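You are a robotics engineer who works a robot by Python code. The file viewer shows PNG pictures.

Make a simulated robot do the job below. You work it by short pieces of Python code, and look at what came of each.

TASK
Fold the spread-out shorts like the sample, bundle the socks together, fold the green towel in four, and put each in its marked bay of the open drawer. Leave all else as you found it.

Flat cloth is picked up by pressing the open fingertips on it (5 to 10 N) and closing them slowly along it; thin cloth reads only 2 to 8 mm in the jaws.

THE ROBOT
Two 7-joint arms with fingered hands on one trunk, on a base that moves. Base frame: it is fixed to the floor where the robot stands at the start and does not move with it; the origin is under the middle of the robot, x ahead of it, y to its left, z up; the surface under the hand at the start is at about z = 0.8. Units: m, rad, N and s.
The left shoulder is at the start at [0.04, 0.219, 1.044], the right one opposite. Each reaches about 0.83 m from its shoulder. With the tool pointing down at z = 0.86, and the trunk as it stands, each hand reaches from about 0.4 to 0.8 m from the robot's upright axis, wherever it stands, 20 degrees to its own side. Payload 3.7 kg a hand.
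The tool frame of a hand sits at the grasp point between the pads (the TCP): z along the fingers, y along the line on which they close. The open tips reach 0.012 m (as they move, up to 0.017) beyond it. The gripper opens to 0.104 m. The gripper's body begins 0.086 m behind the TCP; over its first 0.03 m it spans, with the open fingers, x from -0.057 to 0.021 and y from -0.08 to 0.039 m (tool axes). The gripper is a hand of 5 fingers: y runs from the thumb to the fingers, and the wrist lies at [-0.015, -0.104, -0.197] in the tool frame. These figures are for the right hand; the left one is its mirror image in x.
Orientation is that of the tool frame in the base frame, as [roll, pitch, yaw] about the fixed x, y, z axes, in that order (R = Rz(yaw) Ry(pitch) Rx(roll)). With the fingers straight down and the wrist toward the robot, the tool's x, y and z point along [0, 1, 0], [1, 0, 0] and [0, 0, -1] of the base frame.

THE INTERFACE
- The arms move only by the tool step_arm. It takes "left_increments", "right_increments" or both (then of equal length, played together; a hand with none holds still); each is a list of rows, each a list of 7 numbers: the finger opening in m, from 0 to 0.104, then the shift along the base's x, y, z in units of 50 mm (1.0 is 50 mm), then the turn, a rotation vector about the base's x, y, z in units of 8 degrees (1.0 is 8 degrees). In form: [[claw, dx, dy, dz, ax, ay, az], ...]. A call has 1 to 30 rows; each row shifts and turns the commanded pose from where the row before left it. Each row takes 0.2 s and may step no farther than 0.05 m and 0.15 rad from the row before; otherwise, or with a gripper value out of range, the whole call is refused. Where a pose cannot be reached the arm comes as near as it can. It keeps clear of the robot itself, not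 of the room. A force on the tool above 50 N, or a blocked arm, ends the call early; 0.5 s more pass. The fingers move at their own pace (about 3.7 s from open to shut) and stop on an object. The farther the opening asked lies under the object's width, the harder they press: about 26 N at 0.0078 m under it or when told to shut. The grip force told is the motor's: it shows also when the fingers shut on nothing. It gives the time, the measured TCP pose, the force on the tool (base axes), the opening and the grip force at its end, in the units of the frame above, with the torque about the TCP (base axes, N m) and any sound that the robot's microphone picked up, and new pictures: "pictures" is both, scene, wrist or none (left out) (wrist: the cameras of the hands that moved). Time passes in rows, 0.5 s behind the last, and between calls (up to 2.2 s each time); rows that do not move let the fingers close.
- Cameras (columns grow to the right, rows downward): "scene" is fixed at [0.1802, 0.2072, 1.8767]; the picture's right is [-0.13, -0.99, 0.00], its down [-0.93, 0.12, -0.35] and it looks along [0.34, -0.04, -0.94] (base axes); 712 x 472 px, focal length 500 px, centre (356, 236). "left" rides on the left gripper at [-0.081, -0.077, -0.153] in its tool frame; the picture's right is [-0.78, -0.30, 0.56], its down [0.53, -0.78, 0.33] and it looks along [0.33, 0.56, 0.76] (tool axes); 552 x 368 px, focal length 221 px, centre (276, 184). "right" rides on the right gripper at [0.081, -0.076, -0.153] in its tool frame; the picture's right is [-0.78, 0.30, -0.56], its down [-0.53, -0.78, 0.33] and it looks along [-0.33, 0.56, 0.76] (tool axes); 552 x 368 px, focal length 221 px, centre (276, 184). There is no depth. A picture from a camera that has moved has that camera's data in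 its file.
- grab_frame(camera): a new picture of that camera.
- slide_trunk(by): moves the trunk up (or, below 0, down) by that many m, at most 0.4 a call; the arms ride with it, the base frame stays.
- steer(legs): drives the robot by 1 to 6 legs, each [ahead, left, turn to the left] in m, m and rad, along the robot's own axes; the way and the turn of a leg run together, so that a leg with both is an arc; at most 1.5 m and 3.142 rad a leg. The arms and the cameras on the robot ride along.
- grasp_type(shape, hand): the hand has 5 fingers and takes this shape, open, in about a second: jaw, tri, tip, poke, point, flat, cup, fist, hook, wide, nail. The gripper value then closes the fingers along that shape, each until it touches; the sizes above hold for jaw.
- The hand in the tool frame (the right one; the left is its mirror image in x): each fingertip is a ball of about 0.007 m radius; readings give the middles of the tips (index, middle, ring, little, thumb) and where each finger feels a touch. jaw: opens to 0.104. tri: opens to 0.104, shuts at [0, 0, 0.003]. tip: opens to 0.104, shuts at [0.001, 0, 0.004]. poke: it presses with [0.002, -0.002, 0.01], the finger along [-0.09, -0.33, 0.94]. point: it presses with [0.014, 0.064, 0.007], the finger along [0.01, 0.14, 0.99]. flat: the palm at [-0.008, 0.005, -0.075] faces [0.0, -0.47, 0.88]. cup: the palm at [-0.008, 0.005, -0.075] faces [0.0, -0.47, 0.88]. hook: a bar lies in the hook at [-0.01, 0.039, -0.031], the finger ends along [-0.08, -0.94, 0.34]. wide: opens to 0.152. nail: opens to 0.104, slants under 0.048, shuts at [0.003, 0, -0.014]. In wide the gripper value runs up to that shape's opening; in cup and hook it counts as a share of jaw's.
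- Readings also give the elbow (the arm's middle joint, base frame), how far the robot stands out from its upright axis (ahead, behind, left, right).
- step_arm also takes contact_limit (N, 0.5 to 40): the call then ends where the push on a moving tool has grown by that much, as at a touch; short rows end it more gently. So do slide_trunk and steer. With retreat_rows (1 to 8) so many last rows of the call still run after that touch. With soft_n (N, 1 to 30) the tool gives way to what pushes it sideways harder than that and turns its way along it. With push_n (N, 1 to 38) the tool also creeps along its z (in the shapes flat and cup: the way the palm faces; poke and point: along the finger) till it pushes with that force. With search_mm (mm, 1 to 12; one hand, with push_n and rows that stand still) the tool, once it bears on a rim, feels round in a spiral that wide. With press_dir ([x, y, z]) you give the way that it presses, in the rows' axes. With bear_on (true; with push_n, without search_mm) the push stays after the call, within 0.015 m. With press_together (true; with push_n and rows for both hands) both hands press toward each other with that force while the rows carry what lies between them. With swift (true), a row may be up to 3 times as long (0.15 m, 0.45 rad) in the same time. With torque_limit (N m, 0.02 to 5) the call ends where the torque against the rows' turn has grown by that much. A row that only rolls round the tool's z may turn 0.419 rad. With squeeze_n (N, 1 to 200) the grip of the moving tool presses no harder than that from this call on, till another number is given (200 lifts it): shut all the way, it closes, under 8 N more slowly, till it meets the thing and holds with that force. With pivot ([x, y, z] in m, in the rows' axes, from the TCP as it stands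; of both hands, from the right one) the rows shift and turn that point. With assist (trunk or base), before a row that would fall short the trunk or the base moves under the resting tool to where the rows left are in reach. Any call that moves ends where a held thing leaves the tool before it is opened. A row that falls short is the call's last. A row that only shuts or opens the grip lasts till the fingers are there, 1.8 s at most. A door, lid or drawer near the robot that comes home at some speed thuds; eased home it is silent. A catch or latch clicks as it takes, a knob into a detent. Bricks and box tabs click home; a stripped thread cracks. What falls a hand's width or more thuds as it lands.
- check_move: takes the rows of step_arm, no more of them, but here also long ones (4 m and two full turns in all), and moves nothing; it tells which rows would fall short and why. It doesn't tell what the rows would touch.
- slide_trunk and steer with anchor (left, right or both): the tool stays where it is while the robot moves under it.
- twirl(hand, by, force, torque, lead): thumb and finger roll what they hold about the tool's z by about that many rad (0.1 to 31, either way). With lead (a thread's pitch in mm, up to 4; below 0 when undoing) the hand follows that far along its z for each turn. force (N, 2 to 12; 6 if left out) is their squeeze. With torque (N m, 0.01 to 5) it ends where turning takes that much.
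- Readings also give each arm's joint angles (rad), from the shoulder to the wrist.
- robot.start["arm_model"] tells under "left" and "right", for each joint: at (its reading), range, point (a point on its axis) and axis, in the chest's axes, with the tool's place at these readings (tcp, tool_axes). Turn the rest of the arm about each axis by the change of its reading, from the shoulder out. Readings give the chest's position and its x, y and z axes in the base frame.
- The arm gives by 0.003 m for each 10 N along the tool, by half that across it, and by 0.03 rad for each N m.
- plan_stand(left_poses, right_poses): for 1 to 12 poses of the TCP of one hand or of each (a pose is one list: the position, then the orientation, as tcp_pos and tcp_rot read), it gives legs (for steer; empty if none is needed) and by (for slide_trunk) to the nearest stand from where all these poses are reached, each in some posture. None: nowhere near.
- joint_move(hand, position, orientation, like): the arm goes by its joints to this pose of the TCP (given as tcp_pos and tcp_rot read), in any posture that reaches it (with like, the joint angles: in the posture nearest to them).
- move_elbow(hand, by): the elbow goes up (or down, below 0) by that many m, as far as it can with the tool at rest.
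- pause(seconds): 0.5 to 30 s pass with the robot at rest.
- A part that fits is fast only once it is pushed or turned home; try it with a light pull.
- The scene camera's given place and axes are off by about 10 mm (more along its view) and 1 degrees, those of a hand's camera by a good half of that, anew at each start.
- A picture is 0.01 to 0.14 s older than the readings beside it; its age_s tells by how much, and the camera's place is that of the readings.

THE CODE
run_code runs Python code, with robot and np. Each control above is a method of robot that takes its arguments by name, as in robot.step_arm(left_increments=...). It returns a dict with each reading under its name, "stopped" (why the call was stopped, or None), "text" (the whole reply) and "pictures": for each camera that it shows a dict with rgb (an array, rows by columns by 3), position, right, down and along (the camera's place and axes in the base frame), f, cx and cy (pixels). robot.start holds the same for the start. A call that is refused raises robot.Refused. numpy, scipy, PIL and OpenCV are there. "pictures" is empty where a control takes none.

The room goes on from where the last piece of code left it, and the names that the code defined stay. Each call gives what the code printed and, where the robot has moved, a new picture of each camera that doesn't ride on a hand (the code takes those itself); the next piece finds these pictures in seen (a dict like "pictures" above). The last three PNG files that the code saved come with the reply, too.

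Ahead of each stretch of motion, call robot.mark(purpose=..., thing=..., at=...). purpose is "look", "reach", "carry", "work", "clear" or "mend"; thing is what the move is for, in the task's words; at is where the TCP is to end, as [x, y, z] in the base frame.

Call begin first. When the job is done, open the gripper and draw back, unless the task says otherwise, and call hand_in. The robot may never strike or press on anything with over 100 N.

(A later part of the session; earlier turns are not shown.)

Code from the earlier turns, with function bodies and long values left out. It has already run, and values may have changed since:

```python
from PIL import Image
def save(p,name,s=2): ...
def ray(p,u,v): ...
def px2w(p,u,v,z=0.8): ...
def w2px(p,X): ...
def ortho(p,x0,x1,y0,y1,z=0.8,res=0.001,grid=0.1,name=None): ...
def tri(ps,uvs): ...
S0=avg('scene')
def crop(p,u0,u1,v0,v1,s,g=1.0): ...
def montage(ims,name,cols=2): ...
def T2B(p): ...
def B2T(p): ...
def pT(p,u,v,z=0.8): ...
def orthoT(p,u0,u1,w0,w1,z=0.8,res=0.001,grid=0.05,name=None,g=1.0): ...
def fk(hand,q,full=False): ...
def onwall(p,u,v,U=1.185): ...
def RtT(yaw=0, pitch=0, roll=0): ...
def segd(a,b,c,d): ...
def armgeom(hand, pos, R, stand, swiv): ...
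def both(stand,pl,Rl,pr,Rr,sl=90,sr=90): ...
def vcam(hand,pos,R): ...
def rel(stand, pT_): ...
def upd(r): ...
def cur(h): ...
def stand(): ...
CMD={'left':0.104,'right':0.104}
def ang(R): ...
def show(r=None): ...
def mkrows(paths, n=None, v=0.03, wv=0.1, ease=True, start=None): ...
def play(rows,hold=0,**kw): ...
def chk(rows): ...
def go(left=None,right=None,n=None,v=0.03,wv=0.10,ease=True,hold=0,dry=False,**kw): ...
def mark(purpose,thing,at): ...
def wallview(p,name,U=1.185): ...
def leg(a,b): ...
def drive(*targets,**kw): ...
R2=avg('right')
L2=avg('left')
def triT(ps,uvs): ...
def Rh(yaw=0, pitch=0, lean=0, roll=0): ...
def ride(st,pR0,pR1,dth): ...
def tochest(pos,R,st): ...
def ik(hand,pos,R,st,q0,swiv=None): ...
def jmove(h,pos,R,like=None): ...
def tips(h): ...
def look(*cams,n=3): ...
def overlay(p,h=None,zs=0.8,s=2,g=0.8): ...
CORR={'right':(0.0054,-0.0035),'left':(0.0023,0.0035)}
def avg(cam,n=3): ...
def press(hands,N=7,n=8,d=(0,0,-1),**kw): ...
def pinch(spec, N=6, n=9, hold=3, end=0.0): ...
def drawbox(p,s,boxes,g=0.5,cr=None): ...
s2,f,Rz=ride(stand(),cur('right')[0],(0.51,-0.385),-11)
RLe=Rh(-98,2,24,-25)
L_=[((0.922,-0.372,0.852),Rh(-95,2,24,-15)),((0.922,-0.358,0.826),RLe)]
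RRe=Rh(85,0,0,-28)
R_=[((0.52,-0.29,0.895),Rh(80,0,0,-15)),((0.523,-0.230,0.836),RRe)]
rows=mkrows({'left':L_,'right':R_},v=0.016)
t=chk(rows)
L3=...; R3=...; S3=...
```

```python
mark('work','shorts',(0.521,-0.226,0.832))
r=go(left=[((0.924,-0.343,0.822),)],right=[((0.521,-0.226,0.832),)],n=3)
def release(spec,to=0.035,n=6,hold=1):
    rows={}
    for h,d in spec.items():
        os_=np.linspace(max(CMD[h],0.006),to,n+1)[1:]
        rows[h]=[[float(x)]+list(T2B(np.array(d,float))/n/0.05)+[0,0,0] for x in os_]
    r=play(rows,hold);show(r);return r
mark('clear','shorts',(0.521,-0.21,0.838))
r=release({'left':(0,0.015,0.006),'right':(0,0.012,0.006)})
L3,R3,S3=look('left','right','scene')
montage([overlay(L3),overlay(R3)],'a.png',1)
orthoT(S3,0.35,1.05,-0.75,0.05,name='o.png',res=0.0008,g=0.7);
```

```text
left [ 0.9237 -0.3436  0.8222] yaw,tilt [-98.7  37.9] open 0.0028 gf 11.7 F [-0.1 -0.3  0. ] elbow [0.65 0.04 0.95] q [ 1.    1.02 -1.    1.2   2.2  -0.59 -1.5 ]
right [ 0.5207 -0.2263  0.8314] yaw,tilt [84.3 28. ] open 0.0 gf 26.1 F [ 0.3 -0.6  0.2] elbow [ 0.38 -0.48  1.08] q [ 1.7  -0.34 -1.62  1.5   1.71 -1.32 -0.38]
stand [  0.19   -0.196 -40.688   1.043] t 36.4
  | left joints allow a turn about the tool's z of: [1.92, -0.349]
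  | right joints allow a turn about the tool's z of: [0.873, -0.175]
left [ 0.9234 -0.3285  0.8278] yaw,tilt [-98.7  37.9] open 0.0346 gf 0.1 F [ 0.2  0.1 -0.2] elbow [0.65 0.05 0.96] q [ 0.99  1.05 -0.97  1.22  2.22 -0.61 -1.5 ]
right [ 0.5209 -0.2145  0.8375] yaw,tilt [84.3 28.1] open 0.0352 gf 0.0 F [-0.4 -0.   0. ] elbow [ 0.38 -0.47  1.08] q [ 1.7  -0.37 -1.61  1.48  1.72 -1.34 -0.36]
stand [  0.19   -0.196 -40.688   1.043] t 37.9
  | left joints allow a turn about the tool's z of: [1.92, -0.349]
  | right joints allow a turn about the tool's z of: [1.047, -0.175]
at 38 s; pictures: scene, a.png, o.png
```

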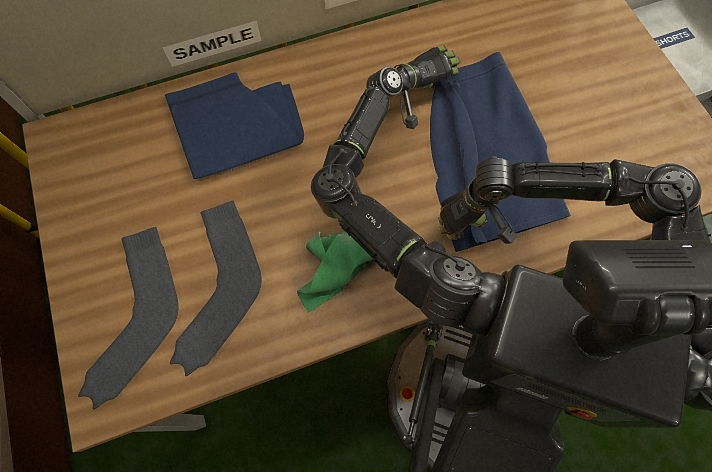

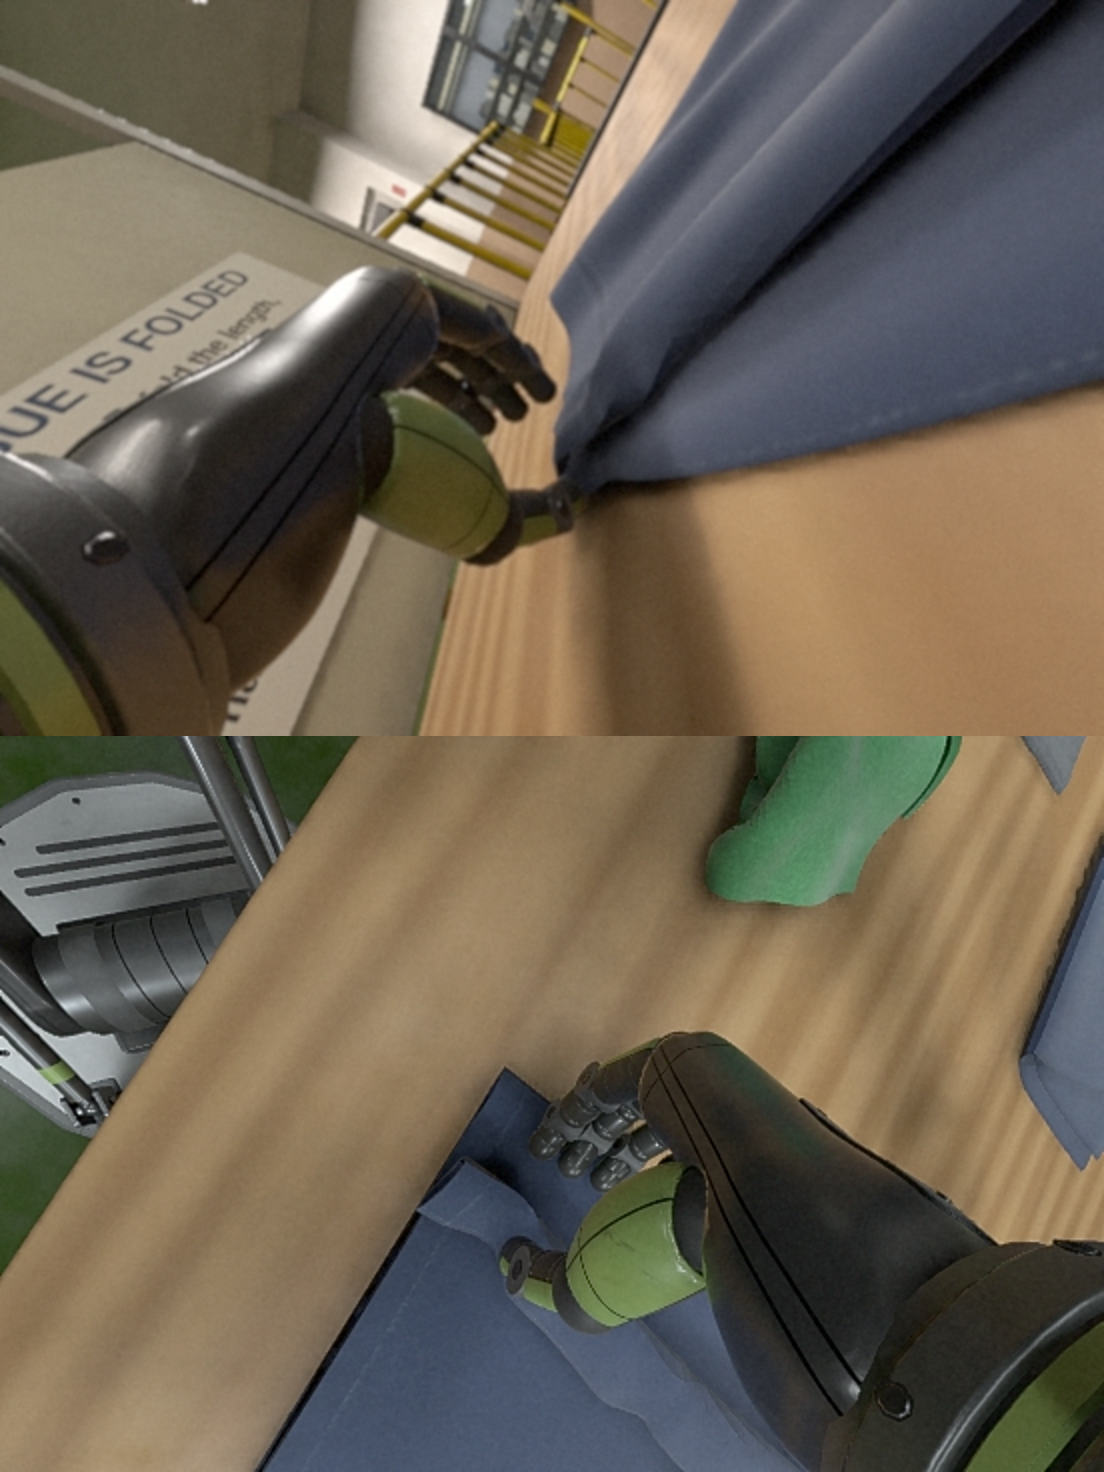

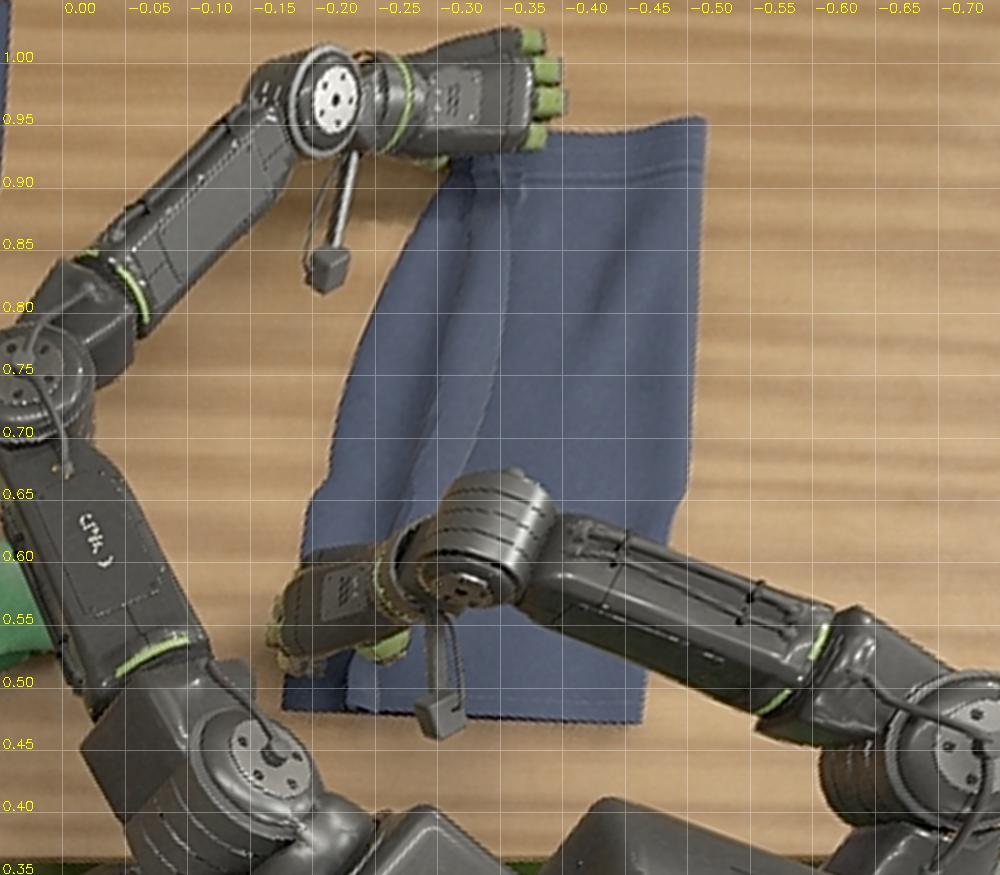

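```python
mark('clear','shorts',(0.54,-0.30,0.93))
rows=mkrows({'left':[((0.915,-0.315,0.87),Rh(-90,0,20,-20),0.05),((0.80,-0.27,0.94),Rh(-60,0,8,0),0.05)],'right':[((0.521,-0.225,0.875),Rh(82,0,0,-20),0.05),((0.55,-0.45,0.95),Rh(60,0,0,0),0.05)]},v=0.028)
t=chk(rows);print(t)
if 'every row' in t: show(play(rows))
for p,c in((R2,'right'),(L2,'left')):
    if not p.get('c'): p['position']=p['position']+CORR[c][0]*p['right']+CORR[c][1]*p['down'];p['c']=1
print('label');triT([S0,R2],[(612+(1265-850)/5,187/5),(250+225/5,140+395/5)])
triT([L2,R2],[(1025/2,84/2),(250+96/5,140+335/5)])
L3,R3,S3=look('left','right','scene')
montage([overlay(L3),overlay(R3)],'a.png',1)
orthoT(S3,0.35,1.05,-0.75,0.05,name='o.png',res=0.0008,g=0.7);
```

```text
every row is in reach
left fingertips at the last pose, as now bent (base frame): [[0.853, -0.106, 0.936], [0.865, -0.095, 0.938], [0.877, -0.085, 0.944], [0.889, -0.077, 0.958], [0.824, -0.066, 0.937]]
right fingertips at the last pose, as now bent (base frame): [[0.638, -0.291, 0.946], [0.654, -0.296, 0.946], [0.671, -0.3, 0.95], [0.686, -0.303, 0.962], [0.629, -0.34, 0.947]]
left [ 0.7999 -0.2717  0.9396] yaw,tilt [-60.3   7.9] open 0.0498 gf 0.1 F [ 0.1 -0.   0.1] elbow [0.65 0.08 1.06] q [ 1.62  1.22 -1.34  1.83  1.37 -1.24  0.25]
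right [ 0.5507 -0.4495  0.9497] yaw,tilt [60.2  0.2] open 0.0496 gf 0.0 F [ 0.1  0.2 -0.1] elbow [ 0.25 -0.66  1.07] q [ 1.62  0.36 -1.31  1.52  1.96 -1.3  -0.59]
stand [  0.19   -0.196 -40.688   1.047] t 41.6
  | left joints allow a turn about the tool's z of: [2.443, -2.967]
  | right joints allow a turn about the tool's z of: [3.665, -1.571]
label
[ 0.914  -1.237   0.6257] [[3.4, -2.0], [-2.3, 0.2]]
[ 0.9201 -1.1014  0.6205] [[5.7, -6.2], [-2.9, -0.0]]
at 42 s; pictures: scene, a.png, o.png
```

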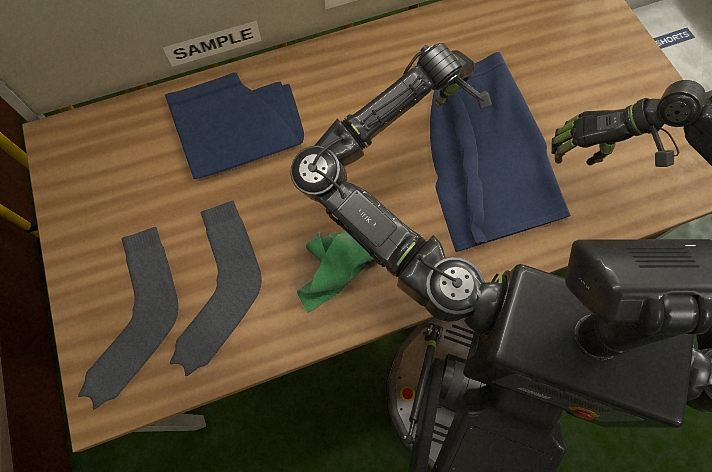

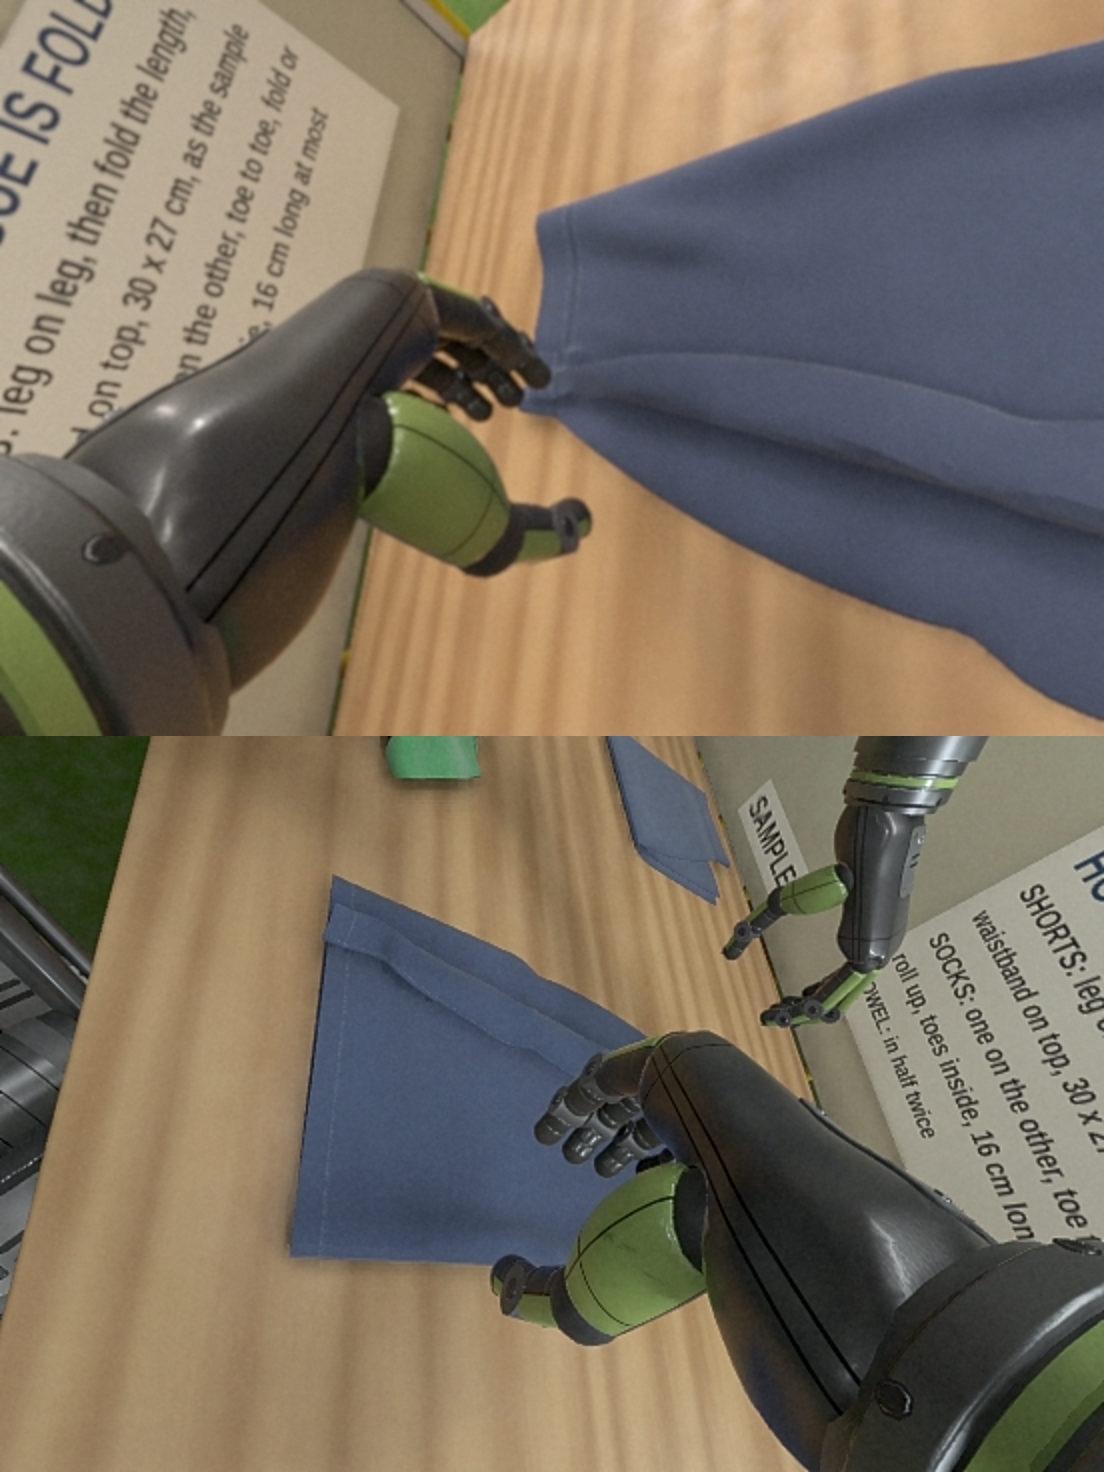

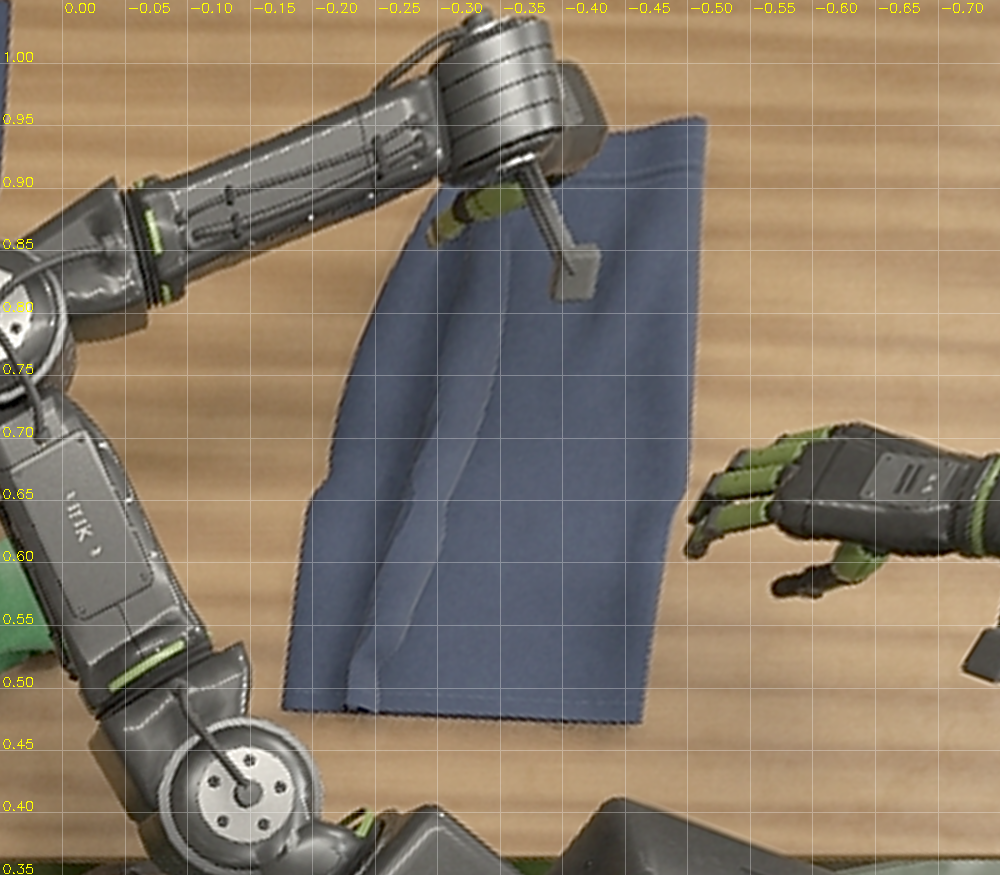

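```python
def tipoff(h,o,which=(0,1,2)):
    sg=1 if h=='right' else -1;y=o/2+0.0075
    T=np.array([[0.006*sg,y,0.004],[-0.011*sg,y,0.004],[-0.027*sg,y+0.001,0.0],[-0.043*sg,y,-0.013],[0,-y-0.001,0.003]])
    return T[list(which)].mean(0)
RB=Rh(-100,-18,-5);off=RB@tipoff('left',0.06,(0,1))
d=np.array([0.19,0.98,0]);a=np.array([0.70,-0.328,0.812])
pre=a-d*0.012+[0,0,0.03]
rows=mkrows({'left':[(pre-off,RB,0.06),(a-off,)]},v=0.022);t=chk(rows);print(t)
if 'every row' in t:
    mark('work','shorts flap',a-off);show(play(rows));print(tips('left'))
    r=go(left=[(a+d*0.05-off,)],n=5,ease=False)
    L3,R3,S3=look('left','right','scene')
    montage([overlay(L3),overlay(R3)],'a.png',1)
    orthoT(S3,0.35,1.05,-0.75,0.05,name='o.png',res=0.0008,g=0.7);
```

```text
every row is in reach
left fingertips at the last pose, as now bent (base frame): [[0.747, -0.158, 0.815], [0.764, -0.156, 0.814], [0.78, -0.157, 0.816], [0.797, -0.162, 0.825], [0.75, -0.096, 0.836]]
left [ 0.7035 -0.2935  0.8276] yaw,tilt [-100.1   19.1] open 0.0584 gf 0.1 F [ 0.3 -0.1  0.8] elbow [0.67 0.02 1.03] q [ 1.48  1.02 -1.44  1.72  1.71 -1.35 -0.32]
right [ 0.5507 -0.4497  0.9497] yaw,tilt [60.2  0.2] open 0.0496 gf 0.1 F [-0.3 -0.2  0.1] elbow [ 0.25 -0.66  1.07] q [ 1.62  0.35 -1.31  1.52  1.96 -1.31 -0.59]
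stand [  0.19   -0.196 -40.688   1.043] t 44.6
  | left joints allow a turn about the tool's z of: [2.443, -1.92]
[[ 0.6908 -0.3254  0.8125]
 [ 0.709  -0.3281  0.8113]
 [ 0.7241 -0.3324  0.8135]
 [ 0.7396 -0.3419  0.8222]
 [ 0.7103 -0.257   0.8374]]
left [ 0.7133 -0.2442  0.828 ] yaw,tilt [-100.2   19.1] open 0.0586 gf 0.0 F [-0.1 -0.5  1. ] elbow [0.66 0.06 1.03] q [ 1.46  1.16 -1.41  1.77  1.74 -1.37 -0.4 ]
right [ 0.5506 -0.4496  0.9497] yaw,tilt [60.2  0.2] open 0.0496 gf 0.1 F [-0.3 -0.1 -0.1] elbow [ 0.25 -0.66  1.07] q [ 1.62  0.35 -1.31  1.51  1.96 -1.31 -0.59]
stand [  0.19   -0.196 -40.688   1.043] t 46.6
  | left joints allow a turn about the tool's z of: [2.443, -3.316]
at 47 s; pictures: scene, a.png, o.png
```

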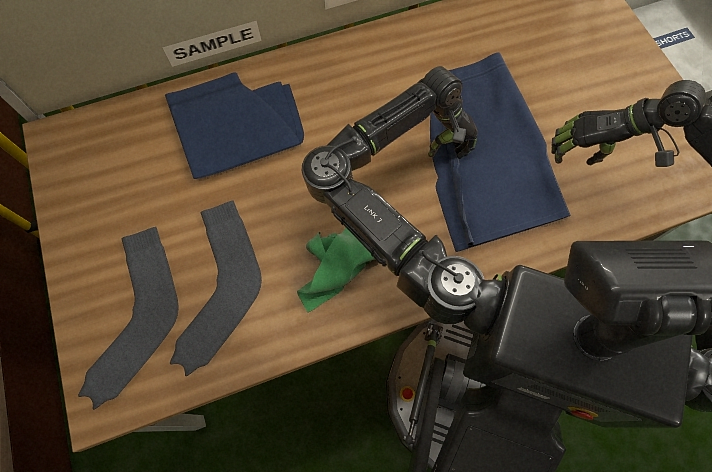

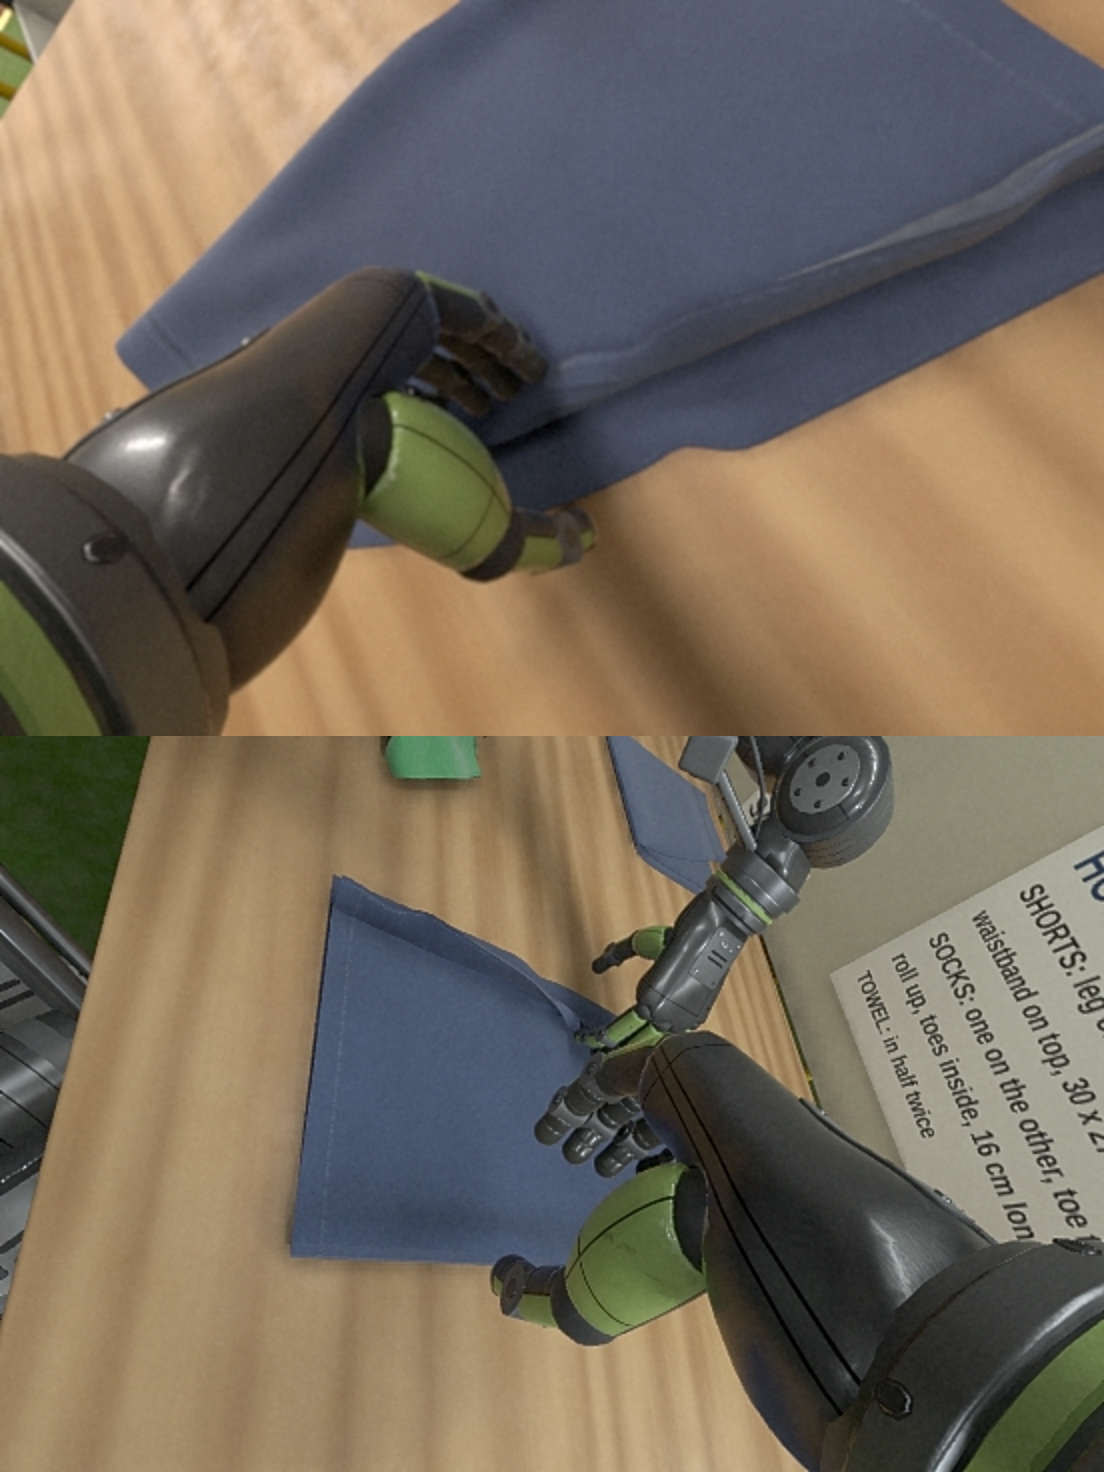

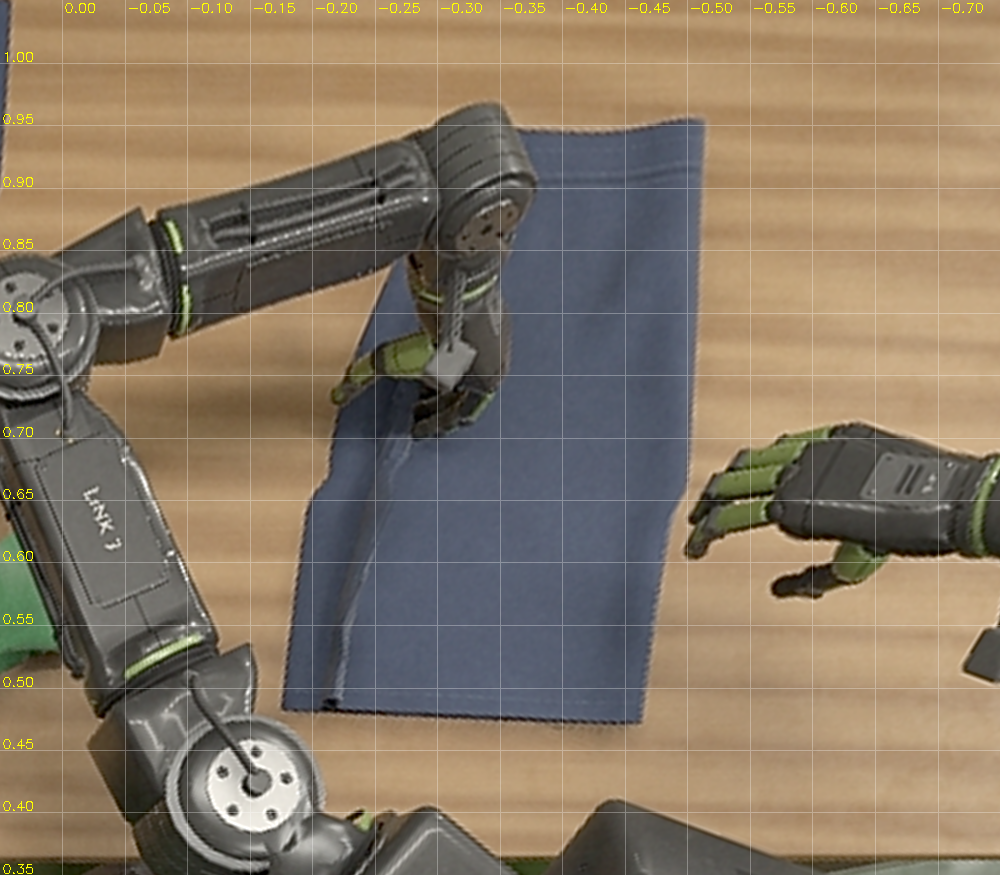

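```python
mark('work','shorts flap',a+d*0.11-off+[0,0,0.03])
r=go(left=[(a+d*0.085-off+[0,0,0.002],),(a+d*0.115-off+[0,0,0.035],)],n=8,ease=False)
L3,R3,S3=look('left','right','scene')
montage([overlay(L3),overlay(R3)],'a.png',1)
orthoT(S3,0.35,1.05,-0.75,0.05,name='o.png',res=0.0008,g=0.7);
```

```text
left [ 0.7259 -0.1802  0.8621] yaw,tilt [-100.1   19.1] open 0.0596 gf 0.0 F [-0.2  0.1  0.1] elbow [0.63 0.11 1.04] q [ 1.49  1.32 -1.34  1.8   1.81 -1.48 -0.52]
right [ 0.5507 -0.4495  0.9497] yaw,tilt [60.2  0.2] open 0.0496 gf 0.1 F [-0.2 -0.2  0.1] elbow [ 0.25 -0.66  1.07] q [ 1.62  0.36 -1.31  1.51  1.96 -1.31 -0.59]
stand [  0.19   -0.196 -40.688   1.042] t 48.8
  | left joints allow a turn about the tool's z of: [2.443, -3.316]
at 49 s; pictures: scene, a.png, o.png
```

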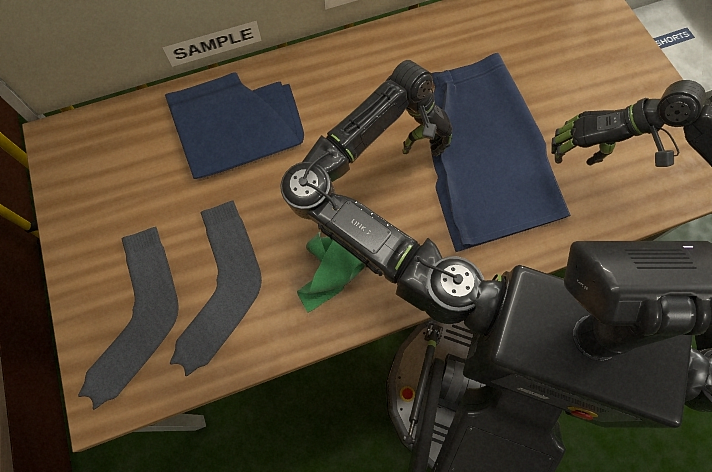

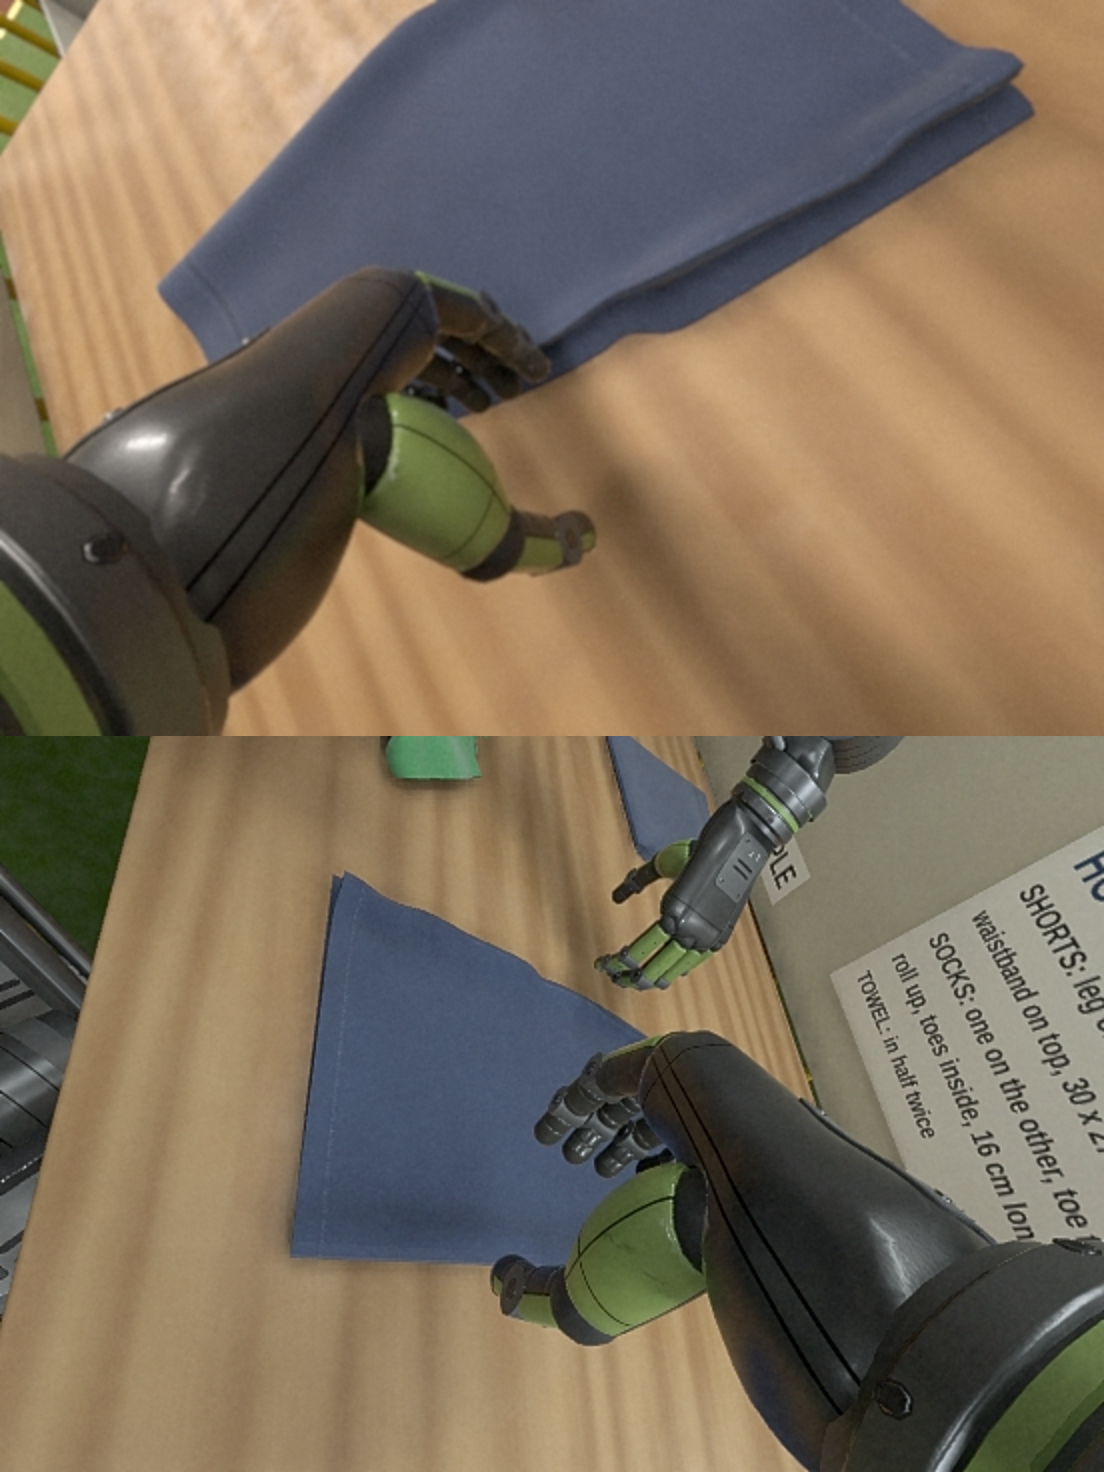

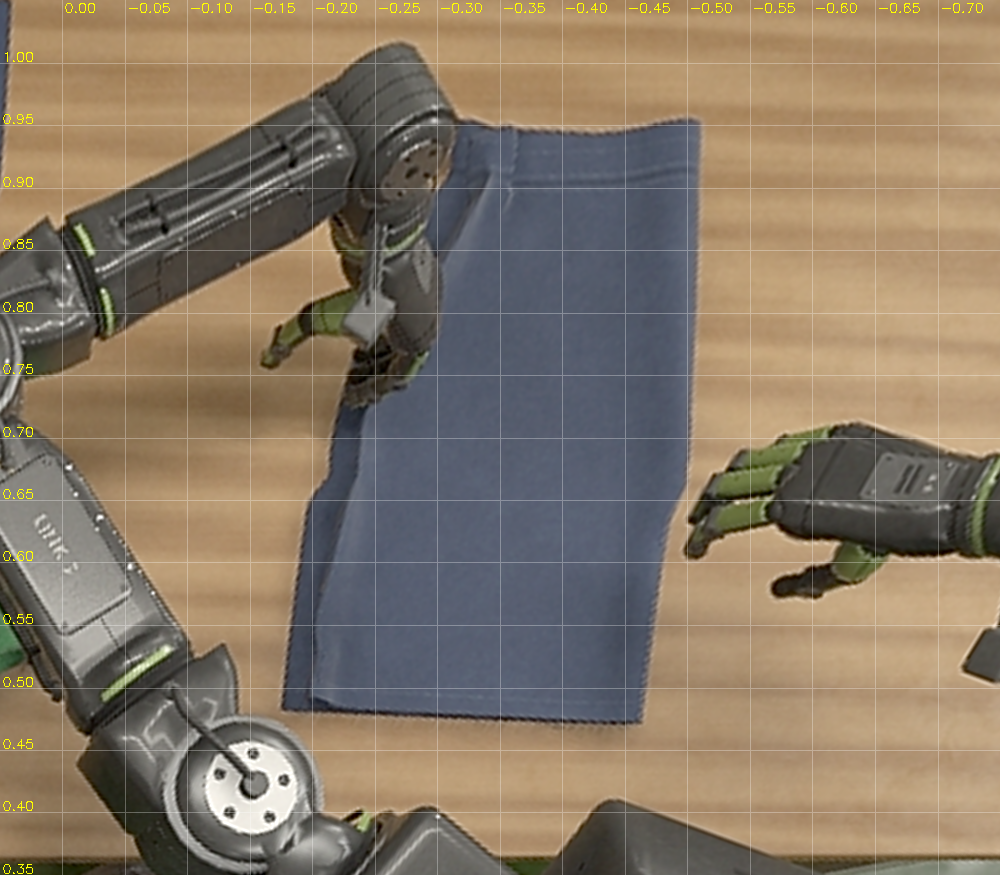

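```python
ims=[Image.fromarray(orthoT(p,0.3,1.25,-1.6,-0.85,z=0.622,res=0.0013,grid=0.1,g=0.8)) for p in (S0,L2,R2)]
montage(ims,'o.png',3)
S4=avg('scene',10)
crop(S4,420,520,45,130,12,0.55).save('a.png')
```

```text
at 49 s; pictures: o.png, a.png
```

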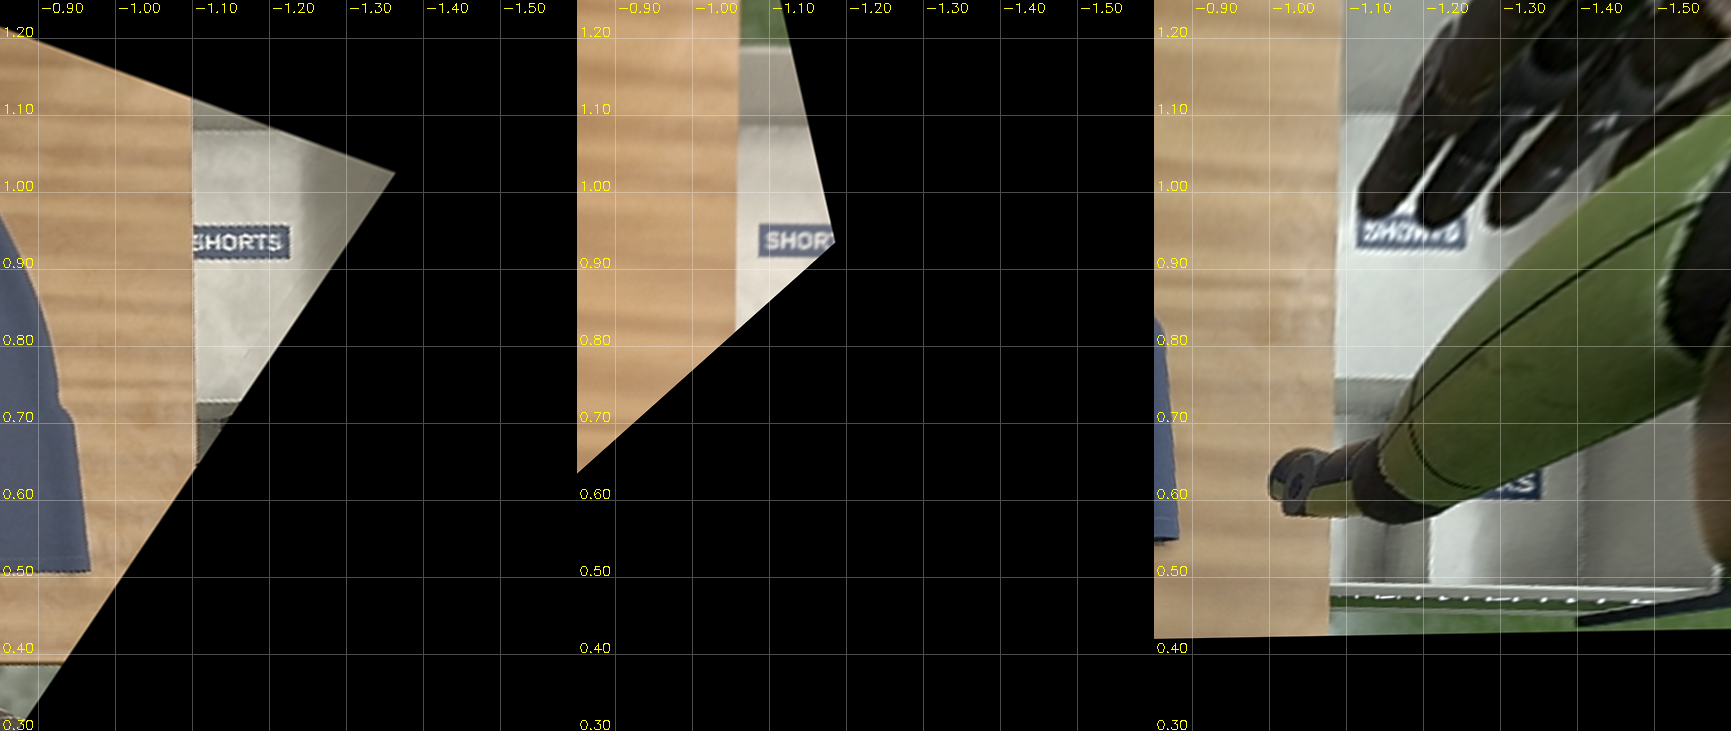

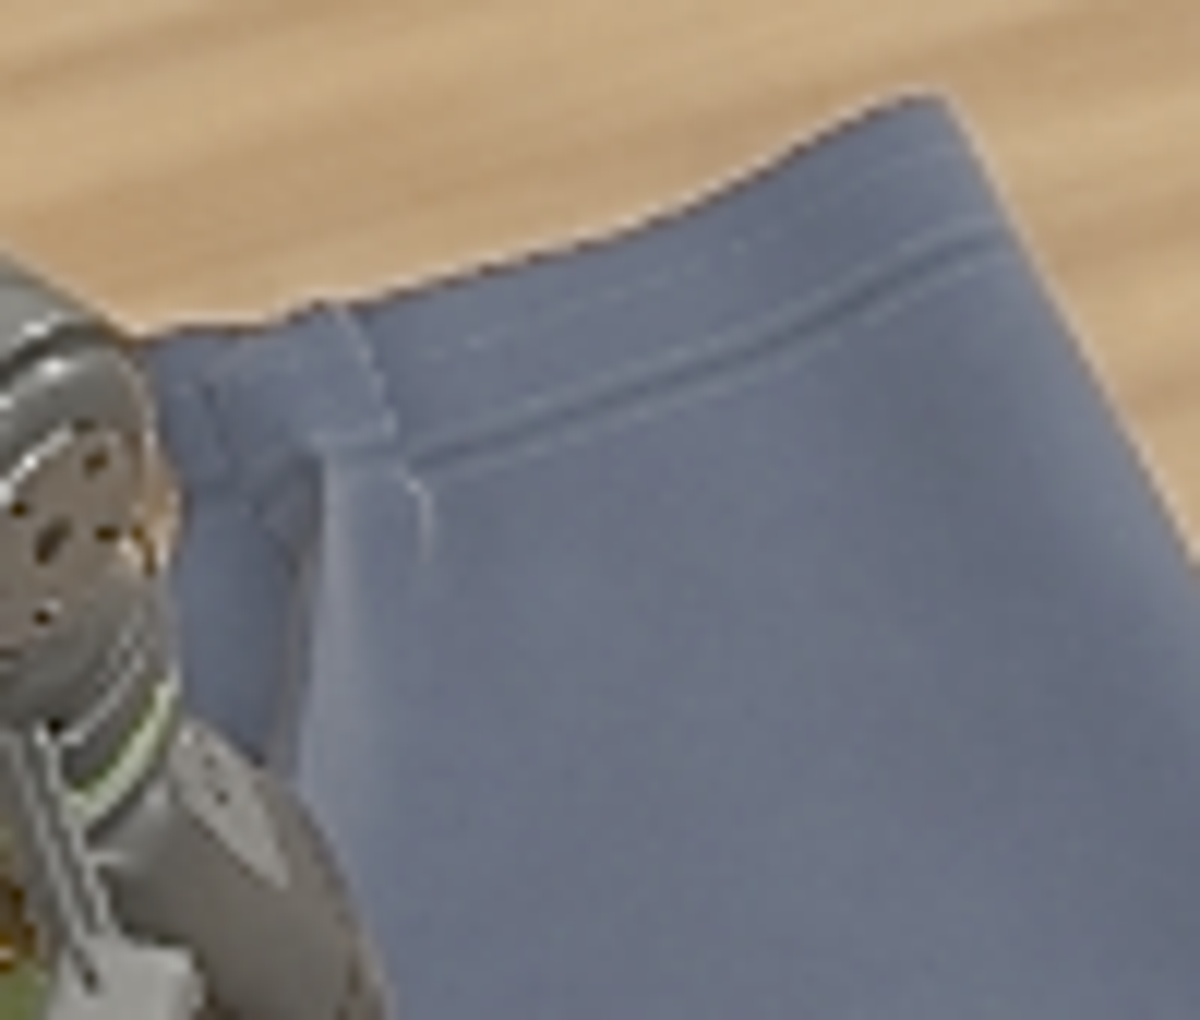

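```python
RB=Rh(-92,-14,16);off=RB@tipoff('left',0.06,(0,))
a=np.array([0.92,-0.368,0.845])
rows=mkrows({'left':[((0.82,-0.26,0.875),Rh(-96,-16,8),0.06),(a-off,RB)]},v=0.028);t=chk(rows);print(t)
if 'every row' in t:
    mark('work','shorts waistband corner',a-off);show(play(rows));print(tips('left'))
    L3,R3,S3=look('left','right','scene',n=8)
    montage([overlay(L3,'left',0.81,3,0.6)],'a.png',1)
    orthoT(L3,0.8,1.0,-0.45,-0.22,z=0.808,name='o.png',res=0.00025,g=0.6);
```

```text
every row is in reach
left fingertips at the last pose, as now bent (base frame): [[0.979, -0.154, 0.846], [0.995, -0.152, 0.851], [1.01, -0.151, 0.859], [1.023, -0.155, 0.873], [0.971, -0.082, 0.866]]
left [ 0.9257 -0.3338  0.8598] yaw,tilt [-92.2  20.8] open 0.0596 gf 0.0 F [-0.1  0.2  0.1] elbow [ 0.68 -0.07  1.04] q [ 1.53  0.73 -1.34  0.9   1.54 -1.25 -0.88]
right [ 0.5507 -0.4495  0.9497] yaw,tilt [60.2  0.2] open 0.0496 gf 0.1 F [-0.4 -0.   0.4] elbow [ 0.25 -0.66  1.07] q [ 1.62  0.36 -1.31  1.52  1.96 -1.31 -0.58]
stand [  0.19   -0.196 -40.688   1.043] t 52.3
  | left joints allow a turn about the tool's z of: [0.349, -2.618]
[[ 0.9193 -0.3678  0.8454]
 [ 0.9368 -0.3697  0.8507]
 [ 0.9504 -0.3729  0.8583]
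 [ 0.9622 -0.3804  0.8727]
 [ 0.9287 -0.2957  0.8666]]
at 52 s; pictures: scene, a.png, o.png
```

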